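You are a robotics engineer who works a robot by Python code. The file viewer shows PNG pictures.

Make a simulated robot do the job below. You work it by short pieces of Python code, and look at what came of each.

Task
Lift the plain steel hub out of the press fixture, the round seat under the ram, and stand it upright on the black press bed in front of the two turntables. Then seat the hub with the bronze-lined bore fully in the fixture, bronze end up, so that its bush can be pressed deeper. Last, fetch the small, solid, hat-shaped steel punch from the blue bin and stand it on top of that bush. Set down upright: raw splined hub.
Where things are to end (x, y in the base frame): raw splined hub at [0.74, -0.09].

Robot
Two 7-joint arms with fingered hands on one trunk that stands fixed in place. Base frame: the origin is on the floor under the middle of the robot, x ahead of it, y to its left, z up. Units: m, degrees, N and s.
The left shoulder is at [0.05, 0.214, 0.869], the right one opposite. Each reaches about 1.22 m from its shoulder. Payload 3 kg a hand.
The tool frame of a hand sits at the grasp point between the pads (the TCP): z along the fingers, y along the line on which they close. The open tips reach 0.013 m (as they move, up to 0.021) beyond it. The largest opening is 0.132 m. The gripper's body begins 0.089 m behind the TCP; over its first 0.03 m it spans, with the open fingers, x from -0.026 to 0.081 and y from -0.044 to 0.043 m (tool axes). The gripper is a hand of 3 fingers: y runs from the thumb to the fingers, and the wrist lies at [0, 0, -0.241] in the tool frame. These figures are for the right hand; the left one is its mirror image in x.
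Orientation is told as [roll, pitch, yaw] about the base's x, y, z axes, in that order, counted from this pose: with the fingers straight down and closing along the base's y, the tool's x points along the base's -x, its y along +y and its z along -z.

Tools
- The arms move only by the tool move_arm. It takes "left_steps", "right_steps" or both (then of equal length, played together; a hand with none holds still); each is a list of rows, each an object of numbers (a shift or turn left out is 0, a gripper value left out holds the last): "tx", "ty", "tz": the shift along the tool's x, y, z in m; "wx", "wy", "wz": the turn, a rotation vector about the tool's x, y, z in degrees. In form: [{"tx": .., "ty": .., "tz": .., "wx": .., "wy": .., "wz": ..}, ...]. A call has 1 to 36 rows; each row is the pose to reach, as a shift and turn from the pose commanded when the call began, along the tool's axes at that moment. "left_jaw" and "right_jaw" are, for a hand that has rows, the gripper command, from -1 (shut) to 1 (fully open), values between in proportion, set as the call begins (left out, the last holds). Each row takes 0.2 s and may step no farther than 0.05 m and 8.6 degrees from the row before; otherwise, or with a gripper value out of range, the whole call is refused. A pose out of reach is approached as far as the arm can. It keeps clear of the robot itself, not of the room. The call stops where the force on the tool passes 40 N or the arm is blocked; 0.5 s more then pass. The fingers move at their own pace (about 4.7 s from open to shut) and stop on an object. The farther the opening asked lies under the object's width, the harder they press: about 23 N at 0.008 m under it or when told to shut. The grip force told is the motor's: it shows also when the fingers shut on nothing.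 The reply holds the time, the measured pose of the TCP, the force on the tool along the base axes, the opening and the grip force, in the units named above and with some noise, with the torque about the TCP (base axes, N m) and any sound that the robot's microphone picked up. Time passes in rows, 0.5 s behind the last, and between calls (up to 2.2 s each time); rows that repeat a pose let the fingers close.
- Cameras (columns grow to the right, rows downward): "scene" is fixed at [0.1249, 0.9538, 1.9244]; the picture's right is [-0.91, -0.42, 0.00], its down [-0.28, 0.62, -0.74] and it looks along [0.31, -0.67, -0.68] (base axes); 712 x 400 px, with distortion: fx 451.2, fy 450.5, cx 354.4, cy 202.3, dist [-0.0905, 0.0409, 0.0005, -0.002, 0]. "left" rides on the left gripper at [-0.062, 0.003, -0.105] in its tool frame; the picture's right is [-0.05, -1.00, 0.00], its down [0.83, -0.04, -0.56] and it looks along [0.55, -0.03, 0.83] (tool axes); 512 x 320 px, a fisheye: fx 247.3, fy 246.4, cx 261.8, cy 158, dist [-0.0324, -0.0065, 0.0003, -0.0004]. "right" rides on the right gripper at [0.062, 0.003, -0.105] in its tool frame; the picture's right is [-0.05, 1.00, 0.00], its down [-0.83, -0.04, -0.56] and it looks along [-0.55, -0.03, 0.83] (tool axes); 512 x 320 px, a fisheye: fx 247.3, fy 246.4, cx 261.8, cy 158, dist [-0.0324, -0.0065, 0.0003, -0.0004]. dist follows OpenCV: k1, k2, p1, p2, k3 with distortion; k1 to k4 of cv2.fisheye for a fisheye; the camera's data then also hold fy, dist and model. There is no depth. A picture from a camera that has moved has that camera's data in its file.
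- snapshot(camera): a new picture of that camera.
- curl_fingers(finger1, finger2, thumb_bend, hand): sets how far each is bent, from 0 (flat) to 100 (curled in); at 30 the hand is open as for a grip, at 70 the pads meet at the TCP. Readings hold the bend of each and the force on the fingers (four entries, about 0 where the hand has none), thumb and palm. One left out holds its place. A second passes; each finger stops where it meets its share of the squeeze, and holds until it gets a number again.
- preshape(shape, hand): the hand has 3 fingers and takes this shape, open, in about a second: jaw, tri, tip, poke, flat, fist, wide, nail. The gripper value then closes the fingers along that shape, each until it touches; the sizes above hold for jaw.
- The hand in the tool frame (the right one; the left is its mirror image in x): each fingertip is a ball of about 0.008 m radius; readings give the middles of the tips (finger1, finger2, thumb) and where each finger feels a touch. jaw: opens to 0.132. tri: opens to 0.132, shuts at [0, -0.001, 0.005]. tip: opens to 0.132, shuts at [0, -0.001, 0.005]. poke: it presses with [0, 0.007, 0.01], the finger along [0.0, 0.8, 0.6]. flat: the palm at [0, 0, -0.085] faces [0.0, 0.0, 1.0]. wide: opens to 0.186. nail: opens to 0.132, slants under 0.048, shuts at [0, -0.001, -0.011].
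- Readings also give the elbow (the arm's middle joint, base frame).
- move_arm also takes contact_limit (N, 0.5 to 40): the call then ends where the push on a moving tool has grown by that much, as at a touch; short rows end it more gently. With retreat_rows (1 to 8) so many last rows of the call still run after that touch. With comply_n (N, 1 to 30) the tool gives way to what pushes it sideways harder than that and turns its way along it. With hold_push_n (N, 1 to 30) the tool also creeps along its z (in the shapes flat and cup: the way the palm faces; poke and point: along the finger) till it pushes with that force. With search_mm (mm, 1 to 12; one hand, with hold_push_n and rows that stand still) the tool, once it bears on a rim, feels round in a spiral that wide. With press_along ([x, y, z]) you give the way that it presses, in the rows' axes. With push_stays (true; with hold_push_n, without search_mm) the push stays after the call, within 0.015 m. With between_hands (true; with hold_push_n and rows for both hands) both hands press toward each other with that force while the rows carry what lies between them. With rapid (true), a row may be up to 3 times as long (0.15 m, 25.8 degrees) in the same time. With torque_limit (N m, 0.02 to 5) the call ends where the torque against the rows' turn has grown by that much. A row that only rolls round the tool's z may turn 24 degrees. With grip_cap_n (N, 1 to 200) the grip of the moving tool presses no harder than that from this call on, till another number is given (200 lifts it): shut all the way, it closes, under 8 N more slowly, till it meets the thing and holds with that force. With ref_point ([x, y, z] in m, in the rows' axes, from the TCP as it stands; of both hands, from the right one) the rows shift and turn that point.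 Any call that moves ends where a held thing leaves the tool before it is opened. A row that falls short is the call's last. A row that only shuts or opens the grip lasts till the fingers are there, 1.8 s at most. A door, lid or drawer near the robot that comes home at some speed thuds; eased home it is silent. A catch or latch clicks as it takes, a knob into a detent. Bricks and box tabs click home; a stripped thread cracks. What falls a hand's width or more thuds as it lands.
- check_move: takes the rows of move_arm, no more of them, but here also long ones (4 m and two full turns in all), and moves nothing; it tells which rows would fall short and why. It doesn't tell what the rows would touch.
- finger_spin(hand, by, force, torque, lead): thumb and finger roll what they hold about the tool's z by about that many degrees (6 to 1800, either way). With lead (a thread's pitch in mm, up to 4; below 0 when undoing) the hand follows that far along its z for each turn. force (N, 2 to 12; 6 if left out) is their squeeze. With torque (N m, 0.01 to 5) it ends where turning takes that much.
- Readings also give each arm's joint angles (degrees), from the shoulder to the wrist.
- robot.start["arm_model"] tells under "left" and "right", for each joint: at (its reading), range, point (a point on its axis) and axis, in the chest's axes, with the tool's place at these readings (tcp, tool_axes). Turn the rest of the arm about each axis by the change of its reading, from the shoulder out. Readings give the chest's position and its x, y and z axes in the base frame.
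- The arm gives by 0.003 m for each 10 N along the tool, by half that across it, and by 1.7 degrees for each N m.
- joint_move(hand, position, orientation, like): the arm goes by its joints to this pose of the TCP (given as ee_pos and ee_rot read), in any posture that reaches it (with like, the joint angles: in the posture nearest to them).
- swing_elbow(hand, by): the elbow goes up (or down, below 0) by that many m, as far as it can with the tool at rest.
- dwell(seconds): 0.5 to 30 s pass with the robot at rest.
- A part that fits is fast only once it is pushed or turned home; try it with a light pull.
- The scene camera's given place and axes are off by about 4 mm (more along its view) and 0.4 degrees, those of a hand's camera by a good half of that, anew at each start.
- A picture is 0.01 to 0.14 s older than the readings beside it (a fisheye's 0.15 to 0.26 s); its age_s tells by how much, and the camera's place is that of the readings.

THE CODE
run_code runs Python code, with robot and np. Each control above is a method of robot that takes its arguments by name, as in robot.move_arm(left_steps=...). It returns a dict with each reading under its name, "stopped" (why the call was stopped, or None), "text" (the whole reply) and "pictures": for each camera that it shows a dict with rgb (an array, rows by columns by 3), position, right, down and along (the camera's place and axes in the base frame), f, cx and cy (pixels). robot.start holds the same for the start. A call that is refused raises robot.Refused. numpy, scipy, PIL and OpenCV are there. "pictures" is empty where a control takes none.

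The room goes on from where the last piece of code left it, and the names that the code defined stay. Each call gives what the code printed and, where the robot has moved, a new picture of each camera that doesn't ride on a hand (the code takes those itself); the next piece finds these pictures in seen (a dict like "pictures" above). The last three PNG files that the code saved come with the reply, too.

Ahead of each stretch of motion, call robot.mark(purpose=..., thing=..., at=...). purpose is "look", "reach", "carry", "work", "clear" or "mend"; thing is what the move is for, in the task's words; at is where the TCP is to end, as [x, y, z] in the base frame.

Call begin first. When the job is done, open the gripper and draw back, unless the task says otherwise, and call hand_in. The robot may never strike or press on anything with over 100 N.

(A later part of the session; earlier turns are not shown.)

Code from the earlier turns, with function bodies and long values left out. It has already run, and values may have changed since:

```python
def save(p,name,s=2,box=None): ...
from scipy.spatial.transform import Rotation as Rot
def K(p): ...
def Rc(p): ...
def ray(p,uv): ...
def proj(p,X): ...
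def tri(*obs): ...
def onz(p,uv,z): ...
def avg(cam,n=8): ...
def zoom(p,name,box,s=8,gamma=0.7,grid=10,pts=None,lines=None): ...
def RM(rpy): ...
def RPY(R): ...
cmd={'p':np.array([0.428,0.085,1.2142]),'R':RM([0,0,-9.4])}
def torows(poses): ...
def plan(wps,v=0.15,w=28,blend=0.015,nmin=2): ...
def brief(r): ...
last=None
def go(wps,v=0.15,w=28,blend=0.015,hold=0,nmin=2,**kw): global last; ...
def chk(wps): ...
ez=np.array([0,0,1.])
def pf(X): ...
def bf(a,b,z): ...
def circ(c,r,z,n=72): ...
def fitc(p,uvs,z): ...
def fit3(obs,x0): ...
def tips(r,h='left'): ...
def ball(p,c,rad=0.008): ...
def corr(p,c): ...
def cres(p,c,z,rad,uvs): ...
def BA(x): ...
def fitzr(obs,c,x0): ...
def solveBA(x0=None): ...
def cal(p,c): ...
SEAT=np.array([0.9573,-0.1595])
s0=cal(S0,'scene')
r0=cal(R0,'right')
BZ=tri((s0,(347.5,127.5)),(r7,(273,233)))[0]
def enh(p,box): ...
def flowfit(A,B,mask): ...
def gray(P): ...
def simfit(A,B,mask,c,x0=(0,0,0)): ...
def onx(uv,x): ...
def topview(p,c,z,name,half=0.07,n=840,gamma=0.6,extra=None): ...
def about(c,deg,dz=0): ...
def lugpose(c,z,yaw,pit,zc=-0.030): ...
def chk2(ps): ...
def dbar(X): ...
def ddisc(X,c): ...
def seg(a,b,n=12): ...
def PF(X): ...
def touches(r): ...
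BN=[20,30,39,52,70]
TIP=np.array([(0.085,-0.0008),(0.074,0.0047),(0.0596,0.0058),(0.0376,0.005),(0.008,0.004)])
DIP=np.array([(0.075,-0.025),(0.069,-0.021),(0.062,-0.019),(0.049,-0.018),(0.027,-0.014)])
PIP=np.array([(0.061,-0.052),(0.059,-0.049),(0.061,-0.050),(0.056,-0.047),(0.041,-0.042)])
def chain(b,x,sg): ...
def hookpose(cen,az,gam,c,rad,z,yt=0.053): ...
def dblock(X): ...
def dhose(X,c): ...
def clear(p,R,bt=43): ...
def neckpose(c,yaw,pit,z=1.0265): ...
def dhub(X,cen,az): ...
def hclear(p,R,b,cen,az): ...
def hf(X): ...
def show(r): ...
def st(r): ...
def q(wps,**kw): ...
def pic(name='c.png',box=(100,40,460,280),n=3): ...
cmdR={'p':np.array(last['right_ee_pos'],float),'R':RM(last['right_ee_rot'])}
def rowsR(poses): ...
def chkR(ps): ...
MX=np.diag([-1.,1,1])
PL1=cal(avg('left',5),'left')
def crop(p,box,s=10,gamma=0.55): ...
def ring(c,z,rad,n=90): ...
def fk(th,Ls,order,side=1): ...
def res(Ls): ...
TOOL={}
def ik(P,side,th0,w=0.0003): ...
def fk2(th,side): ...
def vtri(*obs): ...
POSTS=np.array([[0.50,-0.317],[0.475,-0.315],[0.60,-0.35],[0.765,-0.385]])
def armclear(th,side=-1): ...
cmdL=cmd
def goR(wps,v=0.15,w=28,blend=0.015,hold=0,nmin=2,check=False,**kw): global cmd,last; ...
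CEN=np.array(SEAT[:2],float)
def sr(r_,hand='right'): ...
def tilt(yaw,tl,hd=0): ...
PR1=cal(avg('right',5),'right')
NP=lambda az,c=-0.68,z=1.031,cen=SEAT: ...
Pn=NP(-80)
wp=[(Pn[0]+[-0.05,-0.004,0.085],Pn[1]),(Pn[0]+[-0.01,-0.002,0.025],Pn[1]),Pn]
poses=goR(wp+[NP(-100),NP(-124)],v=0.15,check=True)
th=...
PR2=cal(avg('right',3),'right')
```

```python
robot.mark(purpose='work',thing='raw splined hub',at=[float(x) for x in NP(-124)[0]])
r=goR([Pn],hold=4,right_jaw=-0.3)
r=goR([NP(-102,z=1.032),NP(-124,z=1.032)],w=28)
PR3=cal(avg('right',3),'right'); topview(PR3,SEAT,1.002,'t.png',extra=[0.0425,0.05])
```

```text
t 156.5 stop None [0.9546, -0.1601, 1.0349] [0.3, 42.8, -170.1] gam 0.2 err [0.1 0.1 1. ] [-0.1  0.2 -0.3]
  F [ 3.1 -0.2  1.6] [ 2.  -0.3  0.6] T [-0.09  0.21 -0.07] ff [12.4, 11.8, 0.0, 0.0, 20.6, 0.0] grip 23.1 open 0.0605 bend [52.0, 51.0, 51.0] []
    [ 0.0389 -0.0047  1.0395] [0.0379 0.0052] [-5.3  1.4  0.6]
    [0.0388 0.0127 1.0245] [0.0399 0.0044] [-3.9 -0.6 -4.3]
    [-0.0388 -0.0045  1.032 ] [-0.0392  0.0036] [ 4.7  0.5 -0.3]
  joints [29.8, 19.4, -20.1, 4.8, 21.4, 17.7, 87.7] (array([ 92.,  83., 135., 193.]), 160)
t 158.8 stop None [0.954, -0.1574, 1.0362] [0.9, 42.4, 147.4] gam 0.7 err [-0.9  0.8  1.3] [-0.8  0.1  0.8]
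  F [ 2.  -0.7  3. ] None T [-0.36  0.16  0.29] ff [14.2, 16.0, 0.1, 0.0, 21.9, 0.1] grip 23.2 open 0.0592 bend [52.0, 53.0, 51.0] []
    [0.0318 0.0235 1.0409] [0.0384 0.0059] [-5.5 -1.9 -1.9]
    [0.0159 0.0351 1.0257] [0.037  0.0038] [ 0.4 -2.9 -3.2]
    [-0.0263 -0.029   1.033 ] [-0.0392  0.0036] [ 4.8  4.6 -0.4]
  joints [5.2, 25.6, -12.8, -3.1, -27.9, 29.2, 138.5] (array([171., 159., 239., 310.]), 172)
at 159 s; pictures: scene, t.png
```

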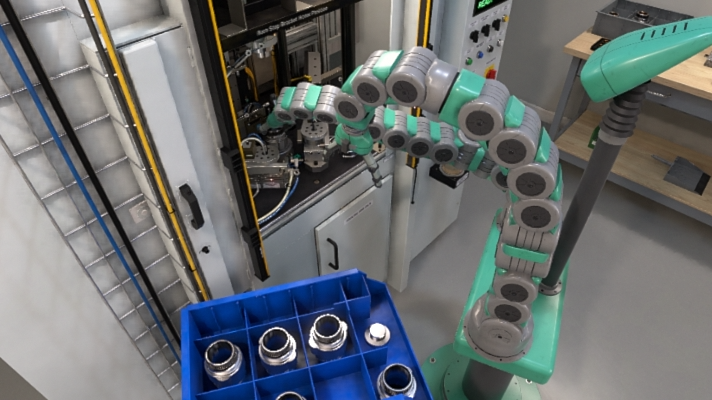

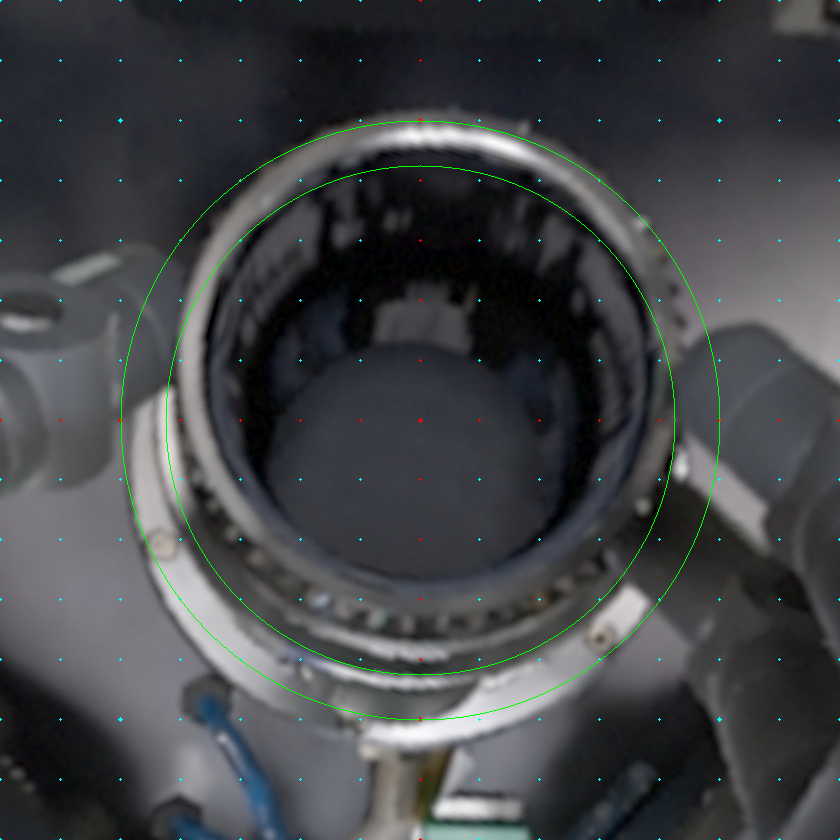

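```python
HOSE=np.array([[0.8195,-0.2066,1.08],[0.825,-0.235,1.11],[0.835,-0.27,1.105],[0.84,-0.30,1.08],[0.72,-0.277,1.03]])
print(tri((PR1,(360,92)),(s0,(312,104))),tri((PR1,(385,90)),(r0,(290,288))),tri((PR1,(404,104)),(r0,(279,285))))
def armclear(th,side=-1):
    pts,t_,_=fk2(th,side); pts=np.vstack([pts,(pts[1:]+pts[:-1])/2]); d=np.linalg.norm(pts[:,None,:2]-POSTS[None],axis=2).min(0)
    X=PF(pts); cr=np.linalg.norm(np.c_[np.maximum(-0.15-X[:,0],0),np.maximum(1.40-X[:,2],0)],axis=1).min()
    return (1000*d).round(),round(1000*cr),round(1000*np.linalg.norm(pts[:,None]-HOSE[None],axis=2).min())
POSTS=np.array([[0.505,-0.321],[0.475,-0.314],[0.595,-0.333],[0.752,-0.345]])
th=np.array(last['right_joint angles'])
for th0 in (th,th+np.array([0,-5,0,8,0,-7,0])):
  th=th0
  for P in [NP(-102,-0.7),NP(-80,-0.7),NP(-105,-0.72),NP(-132,-0.74),hookpose(SEAT,-76,2,-0.56,0.056,0.971,0.062),hookpose(SEAT,-72,35,-0.56,0.04,0.975,0.062),hookpose(SEAT,-72,13,-0.56,0.05,0.972,0.058),hookpose(SEAT,-72,18,-0.56,0.05,1.02,0.058),hookpose(bf(-0.04,0.01),-72,18,-0.56,0.05,1.085,0.058),hookpose(bf(-0.12,0.012),-72,18,-0.56,0.05,1.095,0.058)]:
    th,e=ik(P,-1,th); print(np.round(P[0],3),th.round(),round(e,4),armclear(th),np.min(clear(P[0],P[1]@MX,38),1))
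  print()
```

```text
(array([ 0.8228, -0.2148,  1.1342]), [0.0005, 0.0005]) (array([ 0.848 , -0.2602,  1.0997]), [0.0025, 0.0025]) (array([ 0.8392, -0.2862,  1.0934]), [0.0002, 0.0002])
Traceback (most recent call last):
  File "code92", line 11, in <module>
    for P in [NP(-102,-0.7),NP(-80,-0.7),NP(-105,-0.72),NP(-132,-0.74),hookpose(SEAT,-76,2,-0.56,0.056,0.971,0.062),hookpose(SEAT,-72,35,-0.56,0.04,0.975,0.062),hookpose(SEAT,-72,13,-0.56,0.05,0.972,0.058),hookpose(SEAT,-72,18,-0.56,0.05,1.02,0.058),hookpose(bf(-0.04,0.01),-72,18,-0.56,0.05,1.085,0.058),hookpose(bf(-0.12,0.012),-72,18,-0.56,0.05,1.095,0.058)]:
                                                                                                                                                                                                                                                                   ~~^^^^^^^^^^^^
TypeError: bf() missing 1 required positional argument: 'z'
at 159 s; pictures: none, as the robot has not moved
```

```python
for th0 in (np.array(last['right_joint angles']),np.array(last['right_joint angles'])+np.array([0,-5,0,8,0,-7,0])):
  th=th0
  for P in [NP(-102,-0.7),NP(-80,-0.7),NP(-105,-0.72),NP(-132,-0.74),hookpose(SEAT,-76,2,-0.56,0.056,0.971,0.062),hookpose(SEAT,-72,35,-0.56,0.04,0.975,0.062),hookpose(SEAT,-72,13,-0.56,0.05,0.972,0.058),hookpose(SEAT,-72,18,-0.56,0.05,1.02,0.058),hookpose(bf(-0.04,0.01,0),-72,18,-0.56,0.05,1.085,0.058),hookpose(bf(-0.12,0.012,0),-72,18,-0.56,0.05,1.095,0.058)]:
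    th,e=ik(P,-1,th); print(np.round(P[0],3),th.round(),round(e,4),armclear(th),np.min(clear(P[0],P[1]@MX,38),1))
  print()
```

```text
[ 0.955 -0.159  1.034] [ 35.  26. -28.  -5. -15.  26. 124.] 0.0001 (array([ 99.,  82., 147., 219.]), 186, 112) [ 32  42  60 108]
[ 0.955 -0.16   1.034] [ 43.  28. -29.  -7.   1.  25.  97.] 0.0 (array([ 47.,  31.,  86., 143.]), 179, 75) [ 31  43  54 106]
[ 0.955 -0.159  1.034] [ 35.  27. -29.  -5. -20.  27. 127.] 0.0 (array([105.,  86., 155., 230.]), 194, 114) [ 32  40  59 107]
[ 0.955 -0.158  1.034] [ -0.  27. -11.  -4. -39.  30. 146.] 0.0004 (array([199., 180., 246., 296.]), 197, 162) [ 44  29  35 104]
[ 0.957 -0.166  0.976] [ 28.  30. -20.  -8.   0.  30.  87.] 0.0001 (array([ 60.,  47.,  91., 136.]), 191, 61) [34 13 16 77]
[ 0.958 -0.169  1.013] [ 32.  28. -29.  -5. -28.  27.  83.] 0.0001 (array([117.,  96., 168., 242.]), 216, 106) [28 27 41 64]
[ 0.957 -0.166  0.988] [ 30.  28. -23.  -7.  -7.  28.  83.] 0.0001 (array([ 75.,  60., 113., 168.]), 188, 75) [30 22 26 85]
[ 0.956 -0.164  1.041] [ 25.  27. -20.  -6.  -8.  29.  81.] 0.0 (array([ 95.,  79., 133., 192.]), 150, 113) [ 31  62  75 109]
[ 0.922 -0.142  1.106] [ 26.  25. -21.  -7.  -4.  31.  83.] 0.0 (array([107.,  90., 152., 216.]), 109, 175) [ 40 110 138 136]
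[ 0.846 -0.115  1.116] [ 46.  24. -34.  -9.  -2.  34.  92.] 0.0001 (array([111.,  88., 172., 243.]), 148, 219) [ 52 141 160 146]

[ 0.955 -0.159  1.034] [ 11.  18. -13.   8.  -6.  16. 121.] 0.0001 (array([162., 148., 192., 223.]), 175, 112) [ 32  42  60 108]
[ 0.955 -0.16   1.034] [ 16.  18. -12.  10.  22.  14.  79.] 0.0001 (array([113., 102., 128., 151.]), 165, 75) [ 31  43  54 106]
[ 0.955 -0.159  1.034] [ 13.  18. -15.   8.  -9.  16. 127.] 0.0001 (array([168., 153., 201., 232.]), 184, 114) [ 32  40  59 107]
[ 0.955 -0.158  1.034] [ -8.  25.  -6.   0. -38.  27. 150.] 0.0004 (array([218., 200., 260., 296.]), 192, 162) [ 44  29  35 104]
[ 0.957 -0.166  0.976] [ 30.  26. -20.  -3.   7.  26.  88.] 0.0002 (array([ 60.,  50.,  91., 135.]), 186, 62) [34 13 16 77]
[ 0.958 -0.169  1.013] [ 31.  24. -27.  -1. -20.  24.  88.] 0.0 (array([124., 105., 173., 242.]), 211, 106) [28 27 41 64]
[ 0.957 -0.166  0.988] [ 31.  25. -22.  -3.   0.  25.  84.] 0.0 (array([ 78.,  66., 116., 169.]), 184, 75) [30 22 26 85]
[ 0.956 -0.164  1.041] [ 25.  24. -20.  -3.  -3.  26.  82.] 0.0 (array([ 99.,  85., 137., 192.]), 146, 113) [ 31  62  75 109]
[ 0.922 -0.142  1.106] [ 27.  22. -21.  -3.   2.  28.  84.] 0.0 (array([115.,  98., 158., 217.]), 109, 175) [ 40 110 138 136]
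[ 0.846 -0.115  1.116] [ 50.  19. -34.  -6.  11.  31.  94.] 0.0001 (array([119.,  98., 178., 243.]), 148, 219) [ 52 141 160 146]
at 159 s; pictures: none, as the robot has not moved
```

```python
def jac(th,side):
    _,t0,R0=fk2(th,side); J=[]
    for i in range(7):
        d=np.zeros(7); d[i]=1e-3; _,t1,R1=fk2(th+d,side); J.append(np.r_[t1-t0,0.2*Rot.from_matrix(R1@R0.T).as_rotvec()]/1e-3)
    return np.array(J).T
def circle(th,side,sg,n=40,step=5):
    th=np.array(th,float); _,t0,R0=fk2(th,side); P=(t0,R0@TOOL[side]); prev=None
    for i in range(n):
        v=np.linalg.svd(jac(th,side))[2][-1]
        if prev is None: v*=sg*np.sign(v[0])
        elif v@prev<0: v=-v
        prev=v; th,e=ik(P,side,th+step*v)
        if i%3==0: print(th.round(),fk2(th,side)[0][8].round(3),armclear(th,side))
print(last['right_elbow']); circle(last['right_joint angles'],-1,1)
```

```text
[0.5568, -0.1128, 1.1905]
[  5.  27. -13.  -6. -30.  31. 136.] [ 0.562 -0.109  1.17 ] (array([175., 156., 220., 277.]), 175, 153)
[ -4.  30.  -8. -10. -33.  33. 128.] [ 0.572 -0.088  1.136] (array([197., 181., 239., 277.]), 179, 153)
[-16.  30.   1. -10. -31.  33. 124.] [ 0.572 -0.072  1.131] (array([224., 210., 259., 277.]), 179, 153)
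[-27.  29.   8.  -8. -29.  31. 123.] [ 0.562 -0.06   1.149] (array([247., 235., 275., 277.]), 178, 153)
[-28.  25.   9.  -1. -33.  26. 130.] [ 0.547 -0.065  1.201] (array([246., 234., 272., 277.]), 171, 153)
[-17.  23.   2.   2. -32.  25. 137.] [ 0.545 -0.083  1.225] (array([223., 209., 255., 277.]), 168, 153)
[ -6.  23.  -6.   1. -29.  26. 140.] [ 0.548 -0.097  1.224] (array([201., 186., 240., 277.]), 168, 153)
[  4.  25. -12.  -2. -27.  29. 139.] [ 0.555 -0.11   1.198] (array([179., 161., 222., 277.]), 171, 153)
[  1.  29. -11.  -8. -33.  32. 131.] [ 0.569 -0.099  1.147] (array([184., 167., 228., 277.]), 178, 153)
[-10.  30.  -3. -10. -32.  33. 126.] [ 0.573 -0.079  1.131] (array([211., 196., 250., 277.]), 179, 153)
[-22.  30.   5. -10. -29.  32. 123.] [ 0.568 -0.065  1.137] (array([237., 223., 267., 277.]), 179, 153)
[-30.  27.  10.  -5. -31.  28. 125.] [ 0.553 -0.058  1.173] (array([253., 241., 278., 277.]), 175, 153)
[-23.  24.   6.   1. -33.  25. 134.] [ 0.545 -0.075  1.218] (array([234., 221., 263., 277.]), 169, 153)
[-11.  23.  -2.   2. -30.  25. 138.] [ 0.546 -0.09   1.227] (array([212., 197., 248., 277.]), 167, 153)
at 159 s; pictures: none, as the robot has not moved
```

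```python
r=robot.swing_elbow(hand='right',by=0.05); last=r; sr(r); print(r['right_elbow'], r['text'].split('\n')[0])
th=np.array(last['right_joint angles'])
for P in [NP(-115,-0.7),NP(-102,-0.7),NP(-90,-0.7),NP(-79,-0.68,1.029),NP(-105,-0.72),NP(-132,-0.75)]:
    th,e=ik(P,-1,th); print(np.round(P[0],3),th.round(),round(e,4),armclear(th),np.min(clear(P[0],P[1]@MX,45),1))
```

```text
t 160.1 stop None [0.9541, -0.1575, 1.036] [1.0, 42.7, 147.3] gam 0.7 err [-0.7  0.8  1.1] [-0.7  0.4  0.6]
  F [ 2.2 -2.7  5.7] None T [-0.32  0.12  0.19] ff [13.6, 16.7, 0.0, 0.1, 22.5, 0.0] grip 22.4 open 0.0591 bend [52.0, 53.0, 51.0] []
    [0.0319 0.0235 1.0408] [0.0384 0.0059] [-5.1 -2.6 -1. ]
    [0.016  0.0351 1.0255] [0.037  0.0038] [-0.5 -3.7 -3.8]
    [-0.0261 -0.0292  1.0327] [-0.0392  0.0036] [ 4.6  4.3 -0. ]
  joints [-6.5, 23.2, -5.1, 1.4, -29.2, 25.7, 139.6] (array([203., 188., 241., 276.]), 170, 151)
[0.5509, -0.0957, 1.2236] t: 160.1
[ 0.955 -0.158  1.034] [ -0.  20.  -8.   6. -23.  20. 137.] 0.0001 (array([189., 174., 225., 256.]), 177, 133) [ 37  46  65 111]
[ 0.955 -0.159  1.034] [  2.  18.  -7.  10. -12.  15. 120.] 0.0001 (array([169., 156., 196., 223.]), 174, 112) [ 34  42  60 108]
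[ 0.954 -0.16   1.034] [ 2. 17. -5. 11.  0. 13. 97.] 0.0001 (array([143., 133., 162., 184.]), 169, 93) [ 34  41  55 107]
[ 0.955 -0.16   1.032] [ 2. 18. -2. 10. 12. 15. 76.] 0.0001 (array([115., 107., 128., 148.]), 159, 76) [ 36  43  55 107]
[ 0.955 -0.159  1.034] [  3.  18.  -9.  10. -16.  15. 127.] 0.0001 (array([176., 163., 206., 232.]), 182, 114) [ 33  40  59 107]
[ 0.955 -0.157  1.034] [-11.  24.  -4.   1. -40.  26. 151.] 0.0003 (array([225., 208., 267., 296.]), 195, 162) [ 43  27  34 102]
at 160 s; pictures: scene
```

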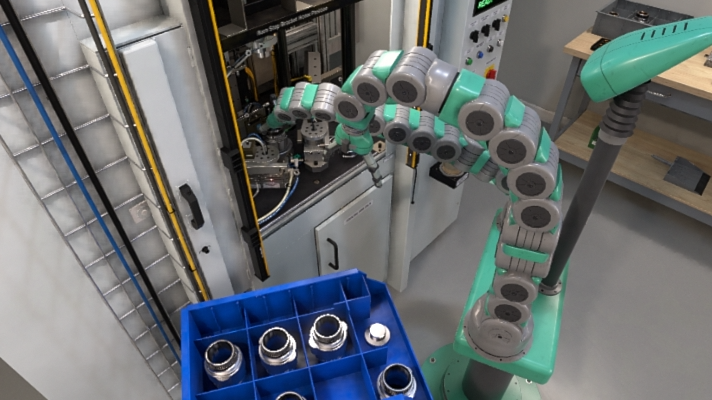

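```python
def goR2(wps,pre=0,**kw):
    # like goR, but the first rows hold still while the fingers move
    global cmd,last
    pk={k:kw.pop(k) for k in ('v','w','blend','nmin') if k in kw}; hold=kw.pop('hold',0)
    cmd=cmdR
    try: poses=plan(wps,**pk)
    finally: cmd=cmdL
    poses=[(cmdR['p'],cmdR['R'])]*pre+poses+[poses[-1]]*hold
    r_=robot.move_arm(right_steps=rowsR(poses),**kw); last=r_
    if r_['stopped'] or 'hold_push_n' in kw or 'comply_n' in kw: cmdR['p']=np.array(r_['right_ee_pos'],float); cmdR['R']=RM(r_['right_ee_rot'])
    else: cmdR['p'],cmdR['R']=poses[-1]
    sr(r_); return r_
r=goR2([NP(-101,-0.7),NP(-77,-0.68,1.029)],pre=2,w=32,right_jaw=0.2)
```

```text
t 164.1 stop None [0.9543, -0.1601, 1.0323] [0.0, 43.1, -166.8] gam 0.0 err [-0.1  0.3  0.4] [0.3 0.  0.2]
  F [-0.2  0.7  0.2] None T [-0.   -0.06  0.  ] ff [0.0, 0.0, 0.1, 0.0, 0.0, 0.1] grip 0.0 open 0.0797 bend [46.0, 46.0, 46.0] []
    [ 0.0485 -0.0056  1.0367] [0.0481 0.0049] None
    [0.0475 0.0107 1.0204] [0.0482 0.0056] None
    [-0.0494 -0.003   1.0289] [-0.0494  0.0044] None
  joints [-11.9, 18.1, 8.0, 9.3, 4.0, 15.3, 70.4] (array([113., 107., 124., 140.]), 158, 73)
at 164 s; pictures: scene
```

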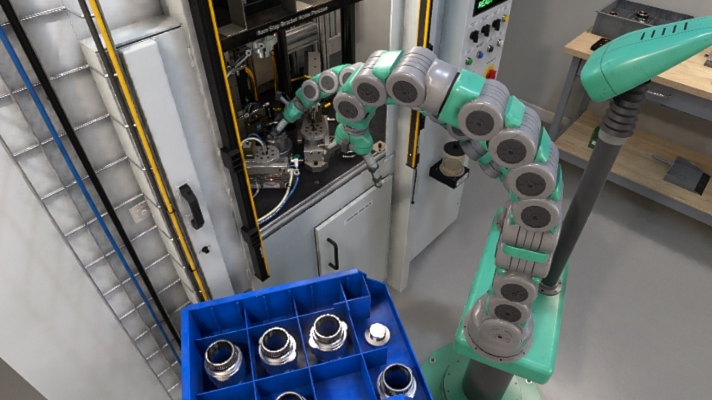

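```python
goR([NP(-104,-0.72,1.033),NP(-131,-0.765,1.034)],check=True)
r=goR2([NP(-77,-0.68,1.0305)],hold=2,right_jaw=-0.3)
r=goR2([NP(-104,-0.72,1.033),NP(-131,-0.765,1.0335)],w=28)
PR3=cal(avg('right',3),'right'); topview(PR3,SEAT,1.002,'t.png',extra=[0.0425,0.05])
```

```text
12 every row is in reach
t 165.9 stop None [0.9545, -0.161, 1.0335] [0.2, 43.0, -166.7] gam 0.1 err [0.8 0.4 0.1] [0.1 0.2 0.2]
  F [ 3.8 -0.3 -2.4] [ 3.4 -0.2 -2.2] T [-0.06  0.1   0.  ] ff [11.9, 11.8, 0.1, 0.0, 20.5, 0.0] grip 23.1 open 0.0613 bend [51.0, 49.0, 52.0] []
    [ 0.0409 -0.0059  1.0386] [0.0396 0.0043] [-5.2  0.6 -1.7]
    [0.0422 0.0112 1.0213] [0.042  0.0054] [-4.8 -2.3 -1.5]
    [-0.0375 -0.0016  1.0296] [-0.0384  0.0042] [ 7.3 -0.7  1.5]
  joints [-11.9, 18.1, 7.9, 9.3, 3.8, 15.3, 70.7] (array([114., 108., 125., 142.]), 158, 74)
t 168.7 stop None [0.9556, -0.1565, 1.0387] [0.7, 49.9, 140.1] gam 0.5 err [-0.8 -0.9  2.6] [-0.4  0.2  0.6]
  F [ 2.3 -1.8  0. ] None T [-0.34  0.18  0.27] ff [13.0, 11.6, 0.0, 0.1, 22.2, 0.1] grip 22.9 open 0.0587 bend [52.0, 52.0, 52.0] []
    [0.0271 0.0266 1.0444] [0.0382 0.0055] [-4.1 -3.1 -3. ]
    [0.0135 0.035  1.0259] [0.0379 0.0052] [-0.5 -3.8 -0.1]
    [-0.0219 -0.033   1.0349] [-0.0384  0.0042] [5.1 4.7 1. ]
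  joints [-2.2, 24.0, -10.1, 1.0, -38.0, 26.5, 152.1] (array([210., 191., 256., 298.]), 199, 163)
at 169 s; pictures: scene, t.png
```

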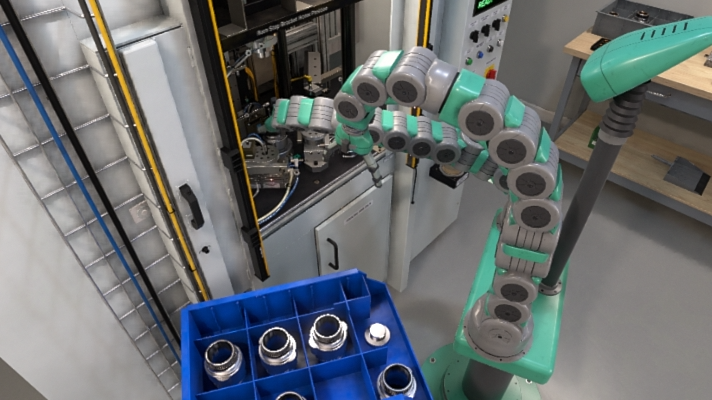

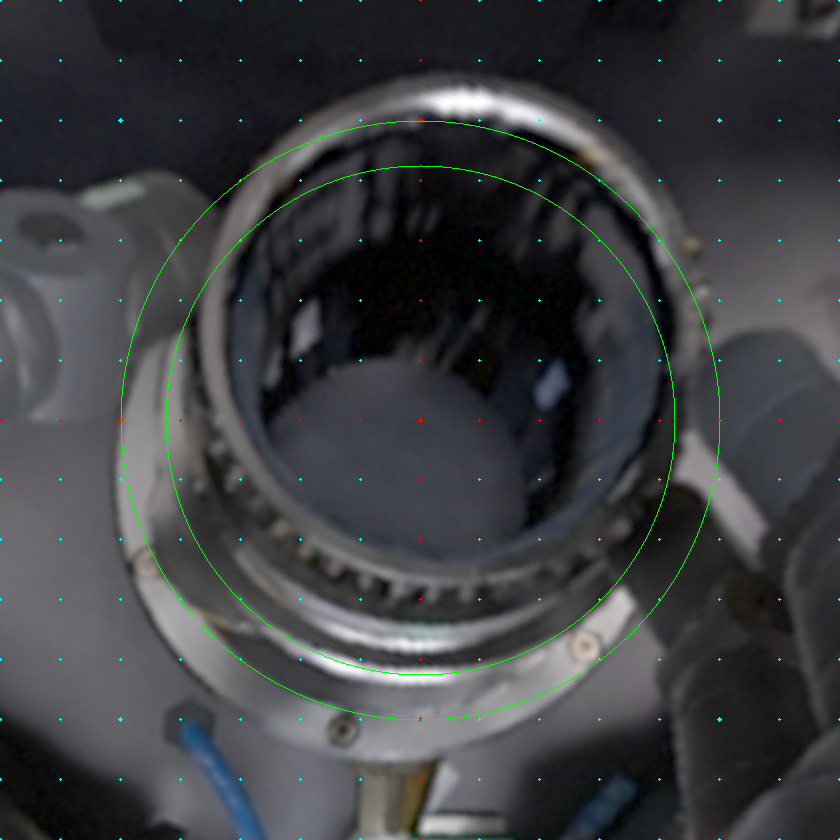

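```python
topview(PR2,SEAT,1.0,'t1.png',half=0.14,extra=[0.05,0.1]); topview(PR1,SEAT,1.039,'t2.png',half=0.2,extra=[0.05,0.1])
print(BN,PIP,DIP,TIP)
print('corner',tri((PR2,(381,229)),(PL1,(376,38))), pf(tri((PR2,(381,229)),(PL1,(376,38)))[0]))
```

```text
[20, 30, 39, 52, 70] [[ 0.061 -0.052]
 [ 0.059 -0.049]
 [ 0.061 -0.05 ]
 [ 0.056 -0.047]
 [ 0.041 -0.042]] [[ 0.075 -0.025]
 [ 0.069 -0.021]
 [ 0.062 -0.019]
 [ 0.049 -0.018]
 [ 0.027 -0.014]] [[ 0.085  -0.0008]
 [ 0.074   0.0047]
 [ 0.0596  0.0058]
 [ 0.0376  0.005 ]
 [ 0.008   0.004 ]]
corner (array([ 0.9074, -0.2669,  0.9623]), [0.004, 0.004]) [-0.0137 -0.1176  0.9623]
at 169 s; pictures: t1.png, t2.png
```

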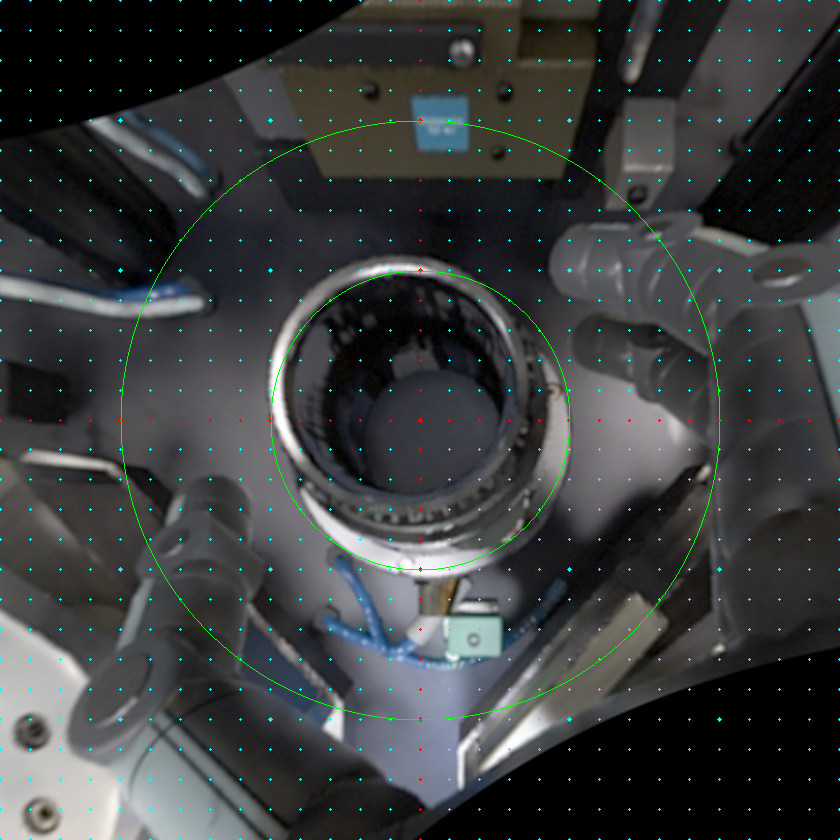

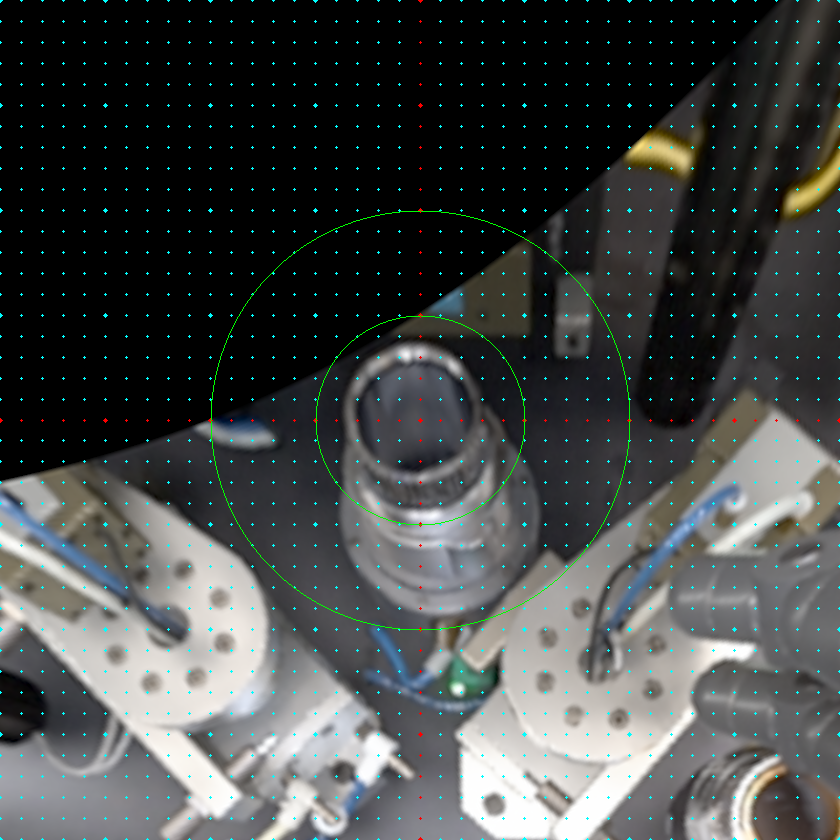

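```python
AZ=-76.
def hk(azh,gam,c_,rad,z,yt,cen=SEAT,lug=None,dt=0):
    lug=AZ if lug is None else lug
    R_=hookpose(cen,azh,gam,c_,rad,z,yt)[1]; h=np.array([np.cos(np.radians(lug)),np.sin(np.radians(lug)),0])
    return (np.r_[cen[:2],z]-rad*h+dt*np.cross(h,ez)-R_@np.array([0,-yt,0.0045]),R_)
YR=0.0635
wp=[NP(-110,-0.72,1.033),hk(-86,3,-0.64,0.0635,1.015,YR,lug=-84),hk(-81,3,-0.6,0.0625,0.982,YR)]
th=np.array(last['right_joint angles'])
for P in wp+[hk(-81,3,-0.6,0.04,0.971,YR),hk(-76,32,-0.6,0.054,0.975,YR),hk(-76,13,-0.6,0.05,0.972,0.058)]:
    th,e=ik(P,-1,th); print(np.round(P[0],3),th.round(),round(e,4),armclear(th),np.min(clear(P[0],P[1]@MX,37),1))
goR(wp,check=True)
r=goR2(wp,pre=2,v=0.06,w=28,blend=0.005,right_jaw=0.70)
PR4=cal(avg('right',4),'right'); topview(PR4,SEAT,1.002,'t.png',extra=[0.0425,0.05]); zoom(PR4,'r.png',(60,20,460,300),3.5,gamma=0.6,grid=20)
```

```text
[ 0.955 -0.159  1.036] [ 12.  19. -16.   7. -14.  18. 134.] 0.0002 (array([173., 158., 210., 245.]), 183, 124) [ 34  43  64 109]
[ 0.952 -0.16   1.022] [ 19.  19. -15.   6.  10.  18.  95.] 0.0001 (array([123., 111., 150., 181.]), 163, 91) [ 25  39  51 103]
[ 0.949 -0.162  0.989] [ 20.  20. -15.   6.  13.  18.  88.] 0.0 (array([109.,  98., 134., 164.]), 180, 68) [26 14 23 81]
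[ 0.955 -0.184  0.978] [ 21.  20. -15.   6.  13.  18.  86.] 0.0 (array([ 95.,  84., 117., 143.]), 186, 49) [27  8 11 69]
[ 0.954 -0.158  1.012] [ 18.  20. -20.   6. -15.  18.  94.] 0.0 (array([170., 153., 211., 248.]), 209, 112) [16 29 43 59]
[ 0.956 -0.166  0.989] [ 21.  20. -17.   6.   6.  18.  85.] 0.0 (array([119., 105., 147., 183.]), 188, 72) [28 19 22 84]
12 every row is in reach
t 173.5 stop None [0.9502, -0.1607, 0.9893] [3.7, 36.9, -168.8] gam 3.0 err [-0.8 -1.   0.4] [ 0.1 -0.  -0. ]
  F [-0.1  0.6 -0.1] None T [ 0.02 -0.   -0.01] ff [0.1, 0.0, 0.0, 0.1, 0.0, 0.0] grip 0.1 open 0.111 bend [36.0, 36.0, 36.0] []
    [0.0636 0.0002 0.9959] [0.0635 0.0049] None
    [0.0636 0.0191 0.9813] [0.0645 0.0053] None
    [-0.0648 -0.0008  0.9829] [-0.0649  0.0038] None
  joints [-7.0, 19.3, 2.8, 8.9, -1.1, 16.5, 81.8] (array([133., 126., 150., 168.]), 180, 67)
at 174 s; pictures: scene, t.png, r.png
```

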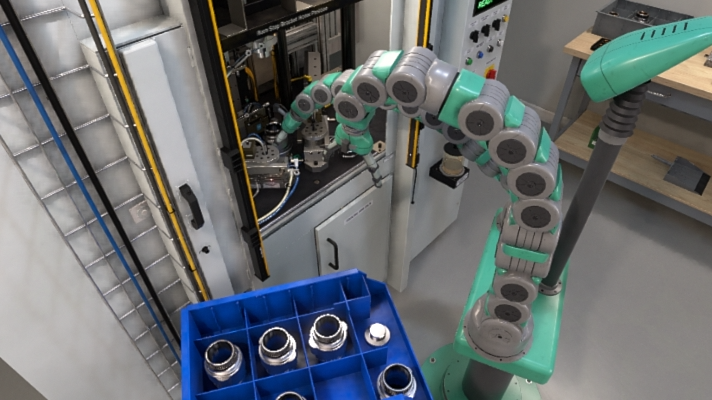

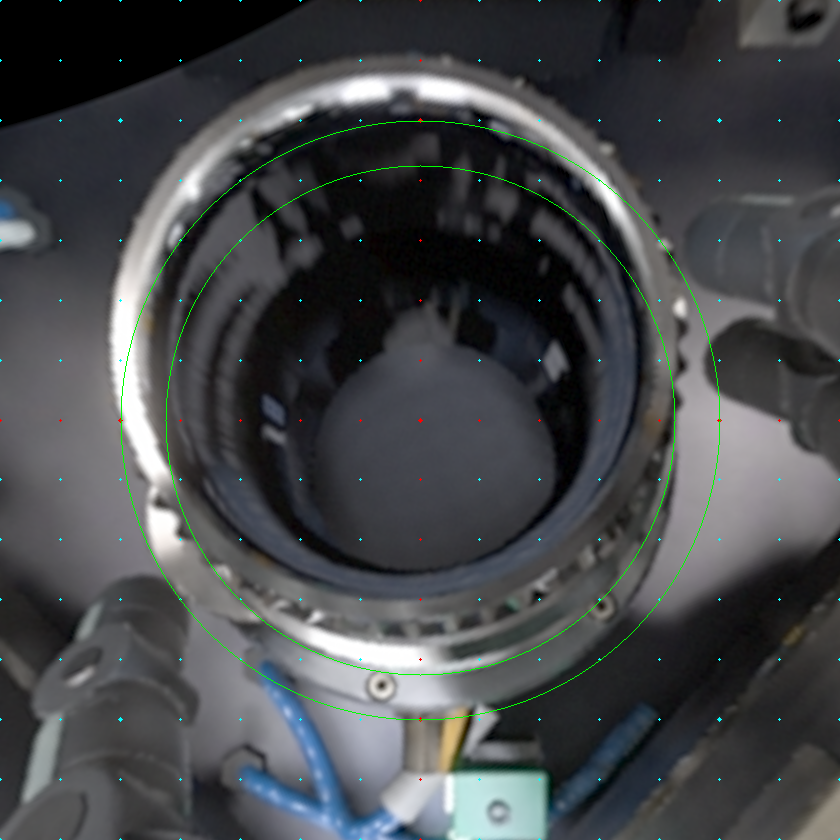

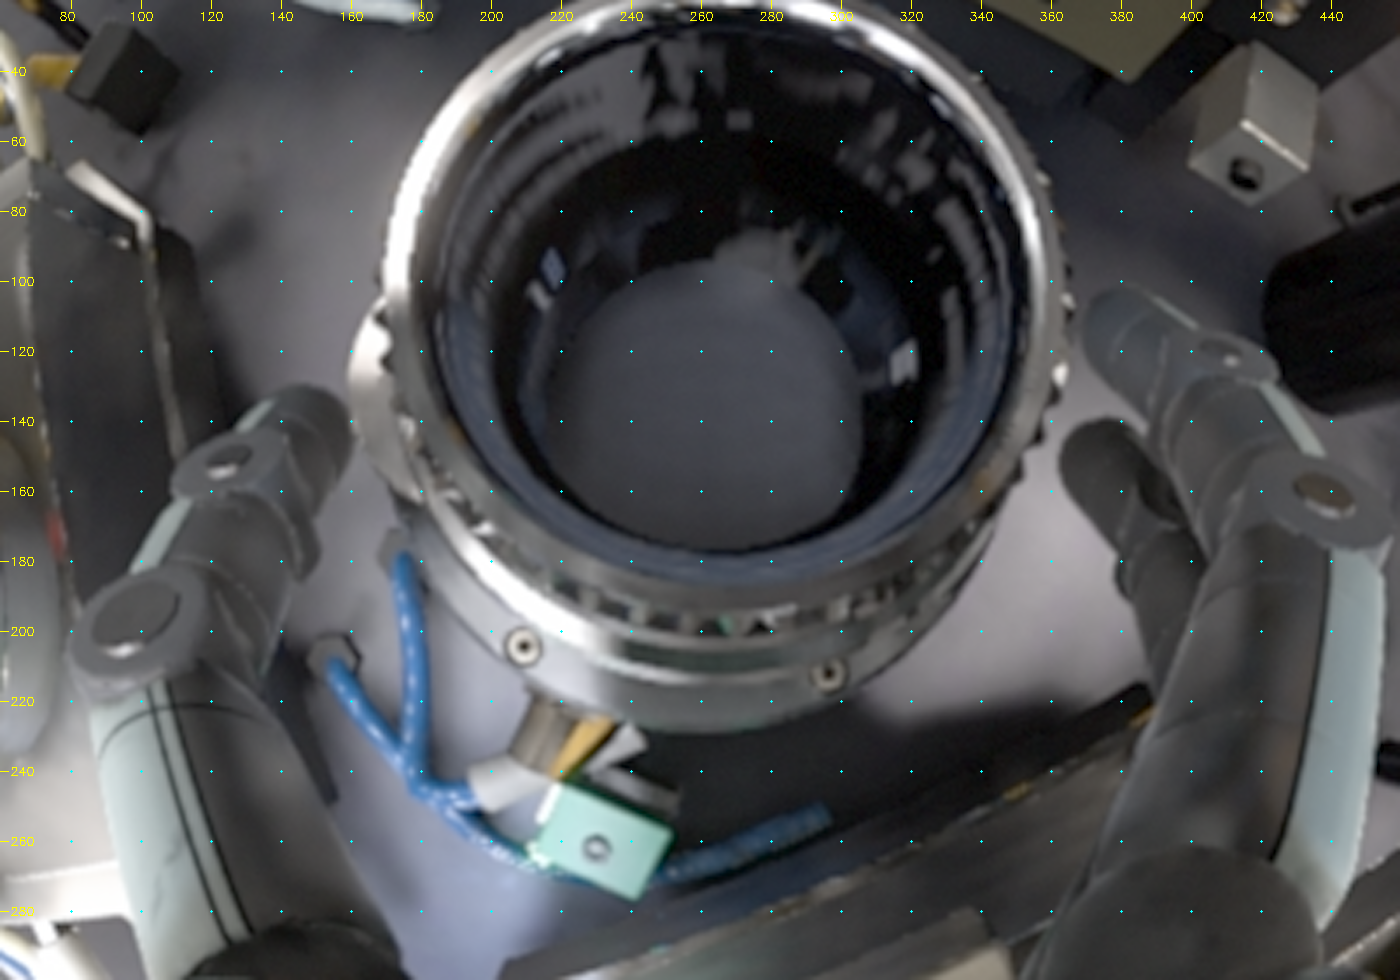

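```python
robot.mark(purpose='reach',thing='raw splined hub',at=[float(x) for x in hk(-76,13,-0.6,0.05,0.972,0.058)[0]])
YR=0.065
r=goR2([hk(-84,1,-0.6,0.0585,0.974,YR),hk(-84,1,-0.6,0.0545,0.970,YR)],v=0.02,blend=0.002,hold=2)
```

```text
t 175.4 stop None [0.9483, -0.1702, 0.9753] [1.0, 37.0, -173.2] gam 0.8 err [-1.2 -0.4  0.6] [ 0.2 -0.2  0.2]
  F [-1.6  0.4  0.6] [-1.1  0.2  0.9] T [-0.   -0.11  0.02] ff [0.0, 0.0, 0.1, 0.1, 1.7, 0.0] grip 0.0 open 0.111 bend [36.0, 36.0, 36.0] []
    [0.0728 0.0074 0.9796] [0.0635 0.0049] None
    [0.0714 0.0263 0.9649] [0.0645 0.0053] None
    [-0.0567 -0.0011  0.9719] [-0.066   0.0041] [ 5.1  1.5 -6.8]
  joints [-7.1, 19.2, 3.4, 9.5, -0.9, 15.7, 84.0] (array([128., 121., 143., 160.]), 187, 54)
at 175 s; pictures: scene
```

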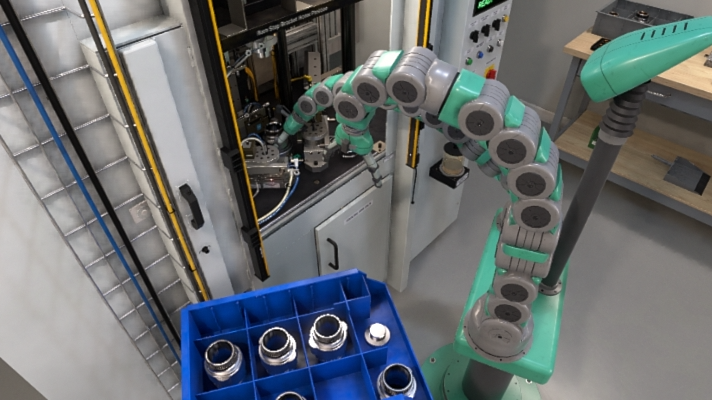

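```python
r=goR2([hk(-89,1,-0.6,0.038,0.9705,YR)],v=0.03,hold=2)
```

```text
t 177.3 stop None [0.9448, -0.1793, 0.9759] [1.1, 36.7, -177.3] gam 0.9 err [-8.5 -0.3  0.7] [-0.1 -0.2  1. ]
  F [-16.7  -0.4   0.1] [-14.4   0.8  -0.5] T [ 0.   -0.09  0.31] ff [0.1, 0.0, 0.1, 0.1, 17.3, 0.0] grip 0.2 open 0.1133 bend [36.0, 36.0, 35.0] []
    [0.0809 0.0177 0.9802] [0.0635 0.0049] None
    [0.0781 0.0365 0.9656] [0.0645 0.0053] None
    [-0.0531  0.0012  0.9728] [-0.0711  0.0022] [ 4.2 -1.2 -0.7]
  joints [-6.5, 19.0, 2.8, 9.8, -4.1, 15.6, 90.4] (array([129., 123., 145., 162.]), 187, 52)
at 177 s; pictures: scene
```

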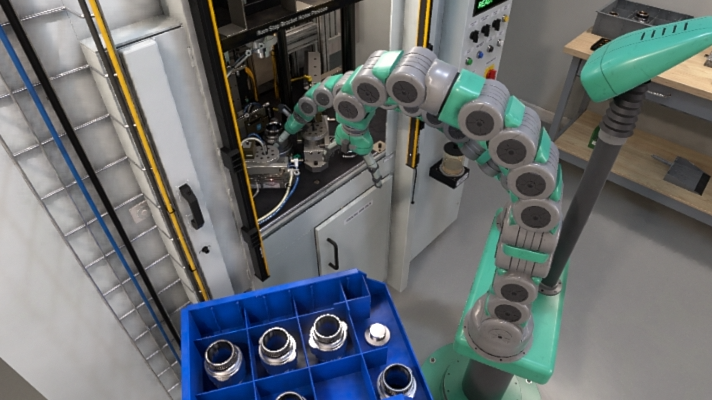

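```python
def hk(azh,gam,c_,rad,z,yt,cen=SEAT,lug=None,dt=0,zt=0.0045):
    lug=AZ if lug is None else lug
    R_=hookpose(cen,azh,gam,c_,rad,z,yt)[1]; h=np.array([np.cos(np.radians(lug)),np.sin(np.radians(lug)),0])
    return (np.r_[cen[:2],z]-rad*h+dt*np.cross(h,ez)-R_@np.array([0,-yt,zt]),R_)
def cmdthumb(yt,zt):
    h=np.array([np.cos(np.radians(AZ)),np.sin(np.radians(AZ)),0]); M=np.array([h,np.cross(h,ez),ez]); return (M@(cmdR['p']+cmdR['R']@np.array([0,-yt,zt])-np.r_[CEN,0])).round(4)
print(cmdthumb(0.0711,0.0022))
r=goR2([hk(-89,3,-0.6,0.0375,0.974,0.076,zt=0.001),hk(-85,20,-0.6,0.0375,0.977,0.076,zt=0.001)],v=0.04,w=16,blend=0.003,hold=2)
```

```text
[-0.0443 -0.      0.9722]
t 179.7 stop None [0.9501, -0.1774, 1.0015] [22.9, 34.3, -160.0] gam 18.8 err [-17.   -0.4  -2.2] [-0.1 -1.3  1.5]
  F [-33.    2.4  -4.1] [-33.    2.8  -4.5] T [-0.05 -0.61  0.5 ] ff [0.0, 0.0, 0.0, 0.1, 33.0, 0.1] grip 0.0 open 0.1101 bend [36.0, 36.0, 36.0] []
    [0.0758 0.0064 1.025 ] [0.0635 0.0049] None
    [0.079  0.0259 1.0116] [0.0645 0.0053] None
    [-0.053   0.0019  0.9778] [-0.0732  0.0005] [ 5.4 -1.5 -1.4]
  joints [-2.8, 19.1, -3.5, 8.9, -17.2, 17.0, 93.7] (array([166., 154., 191., 216.]), 181, 91)
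at 180 s; pictures: scene
```

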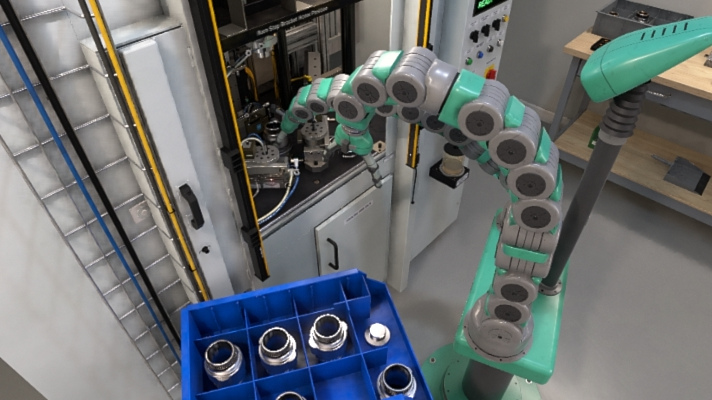

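```python
PR5=cal(avg('right',4),'right')
topview(PR5,SEAT,1.041,'t.png',half=0.05,extra=[0.0274]); topview(PR4,SEAT,1.041,'t0.png',half=0.05,extra=[0.0274]); zoom(PR5,'r.png',(60,20,460,300),3.5,gamma=0.6,grid=20)
```

```text
at 180 s; pictures: t.png, t0.png, r.png
```

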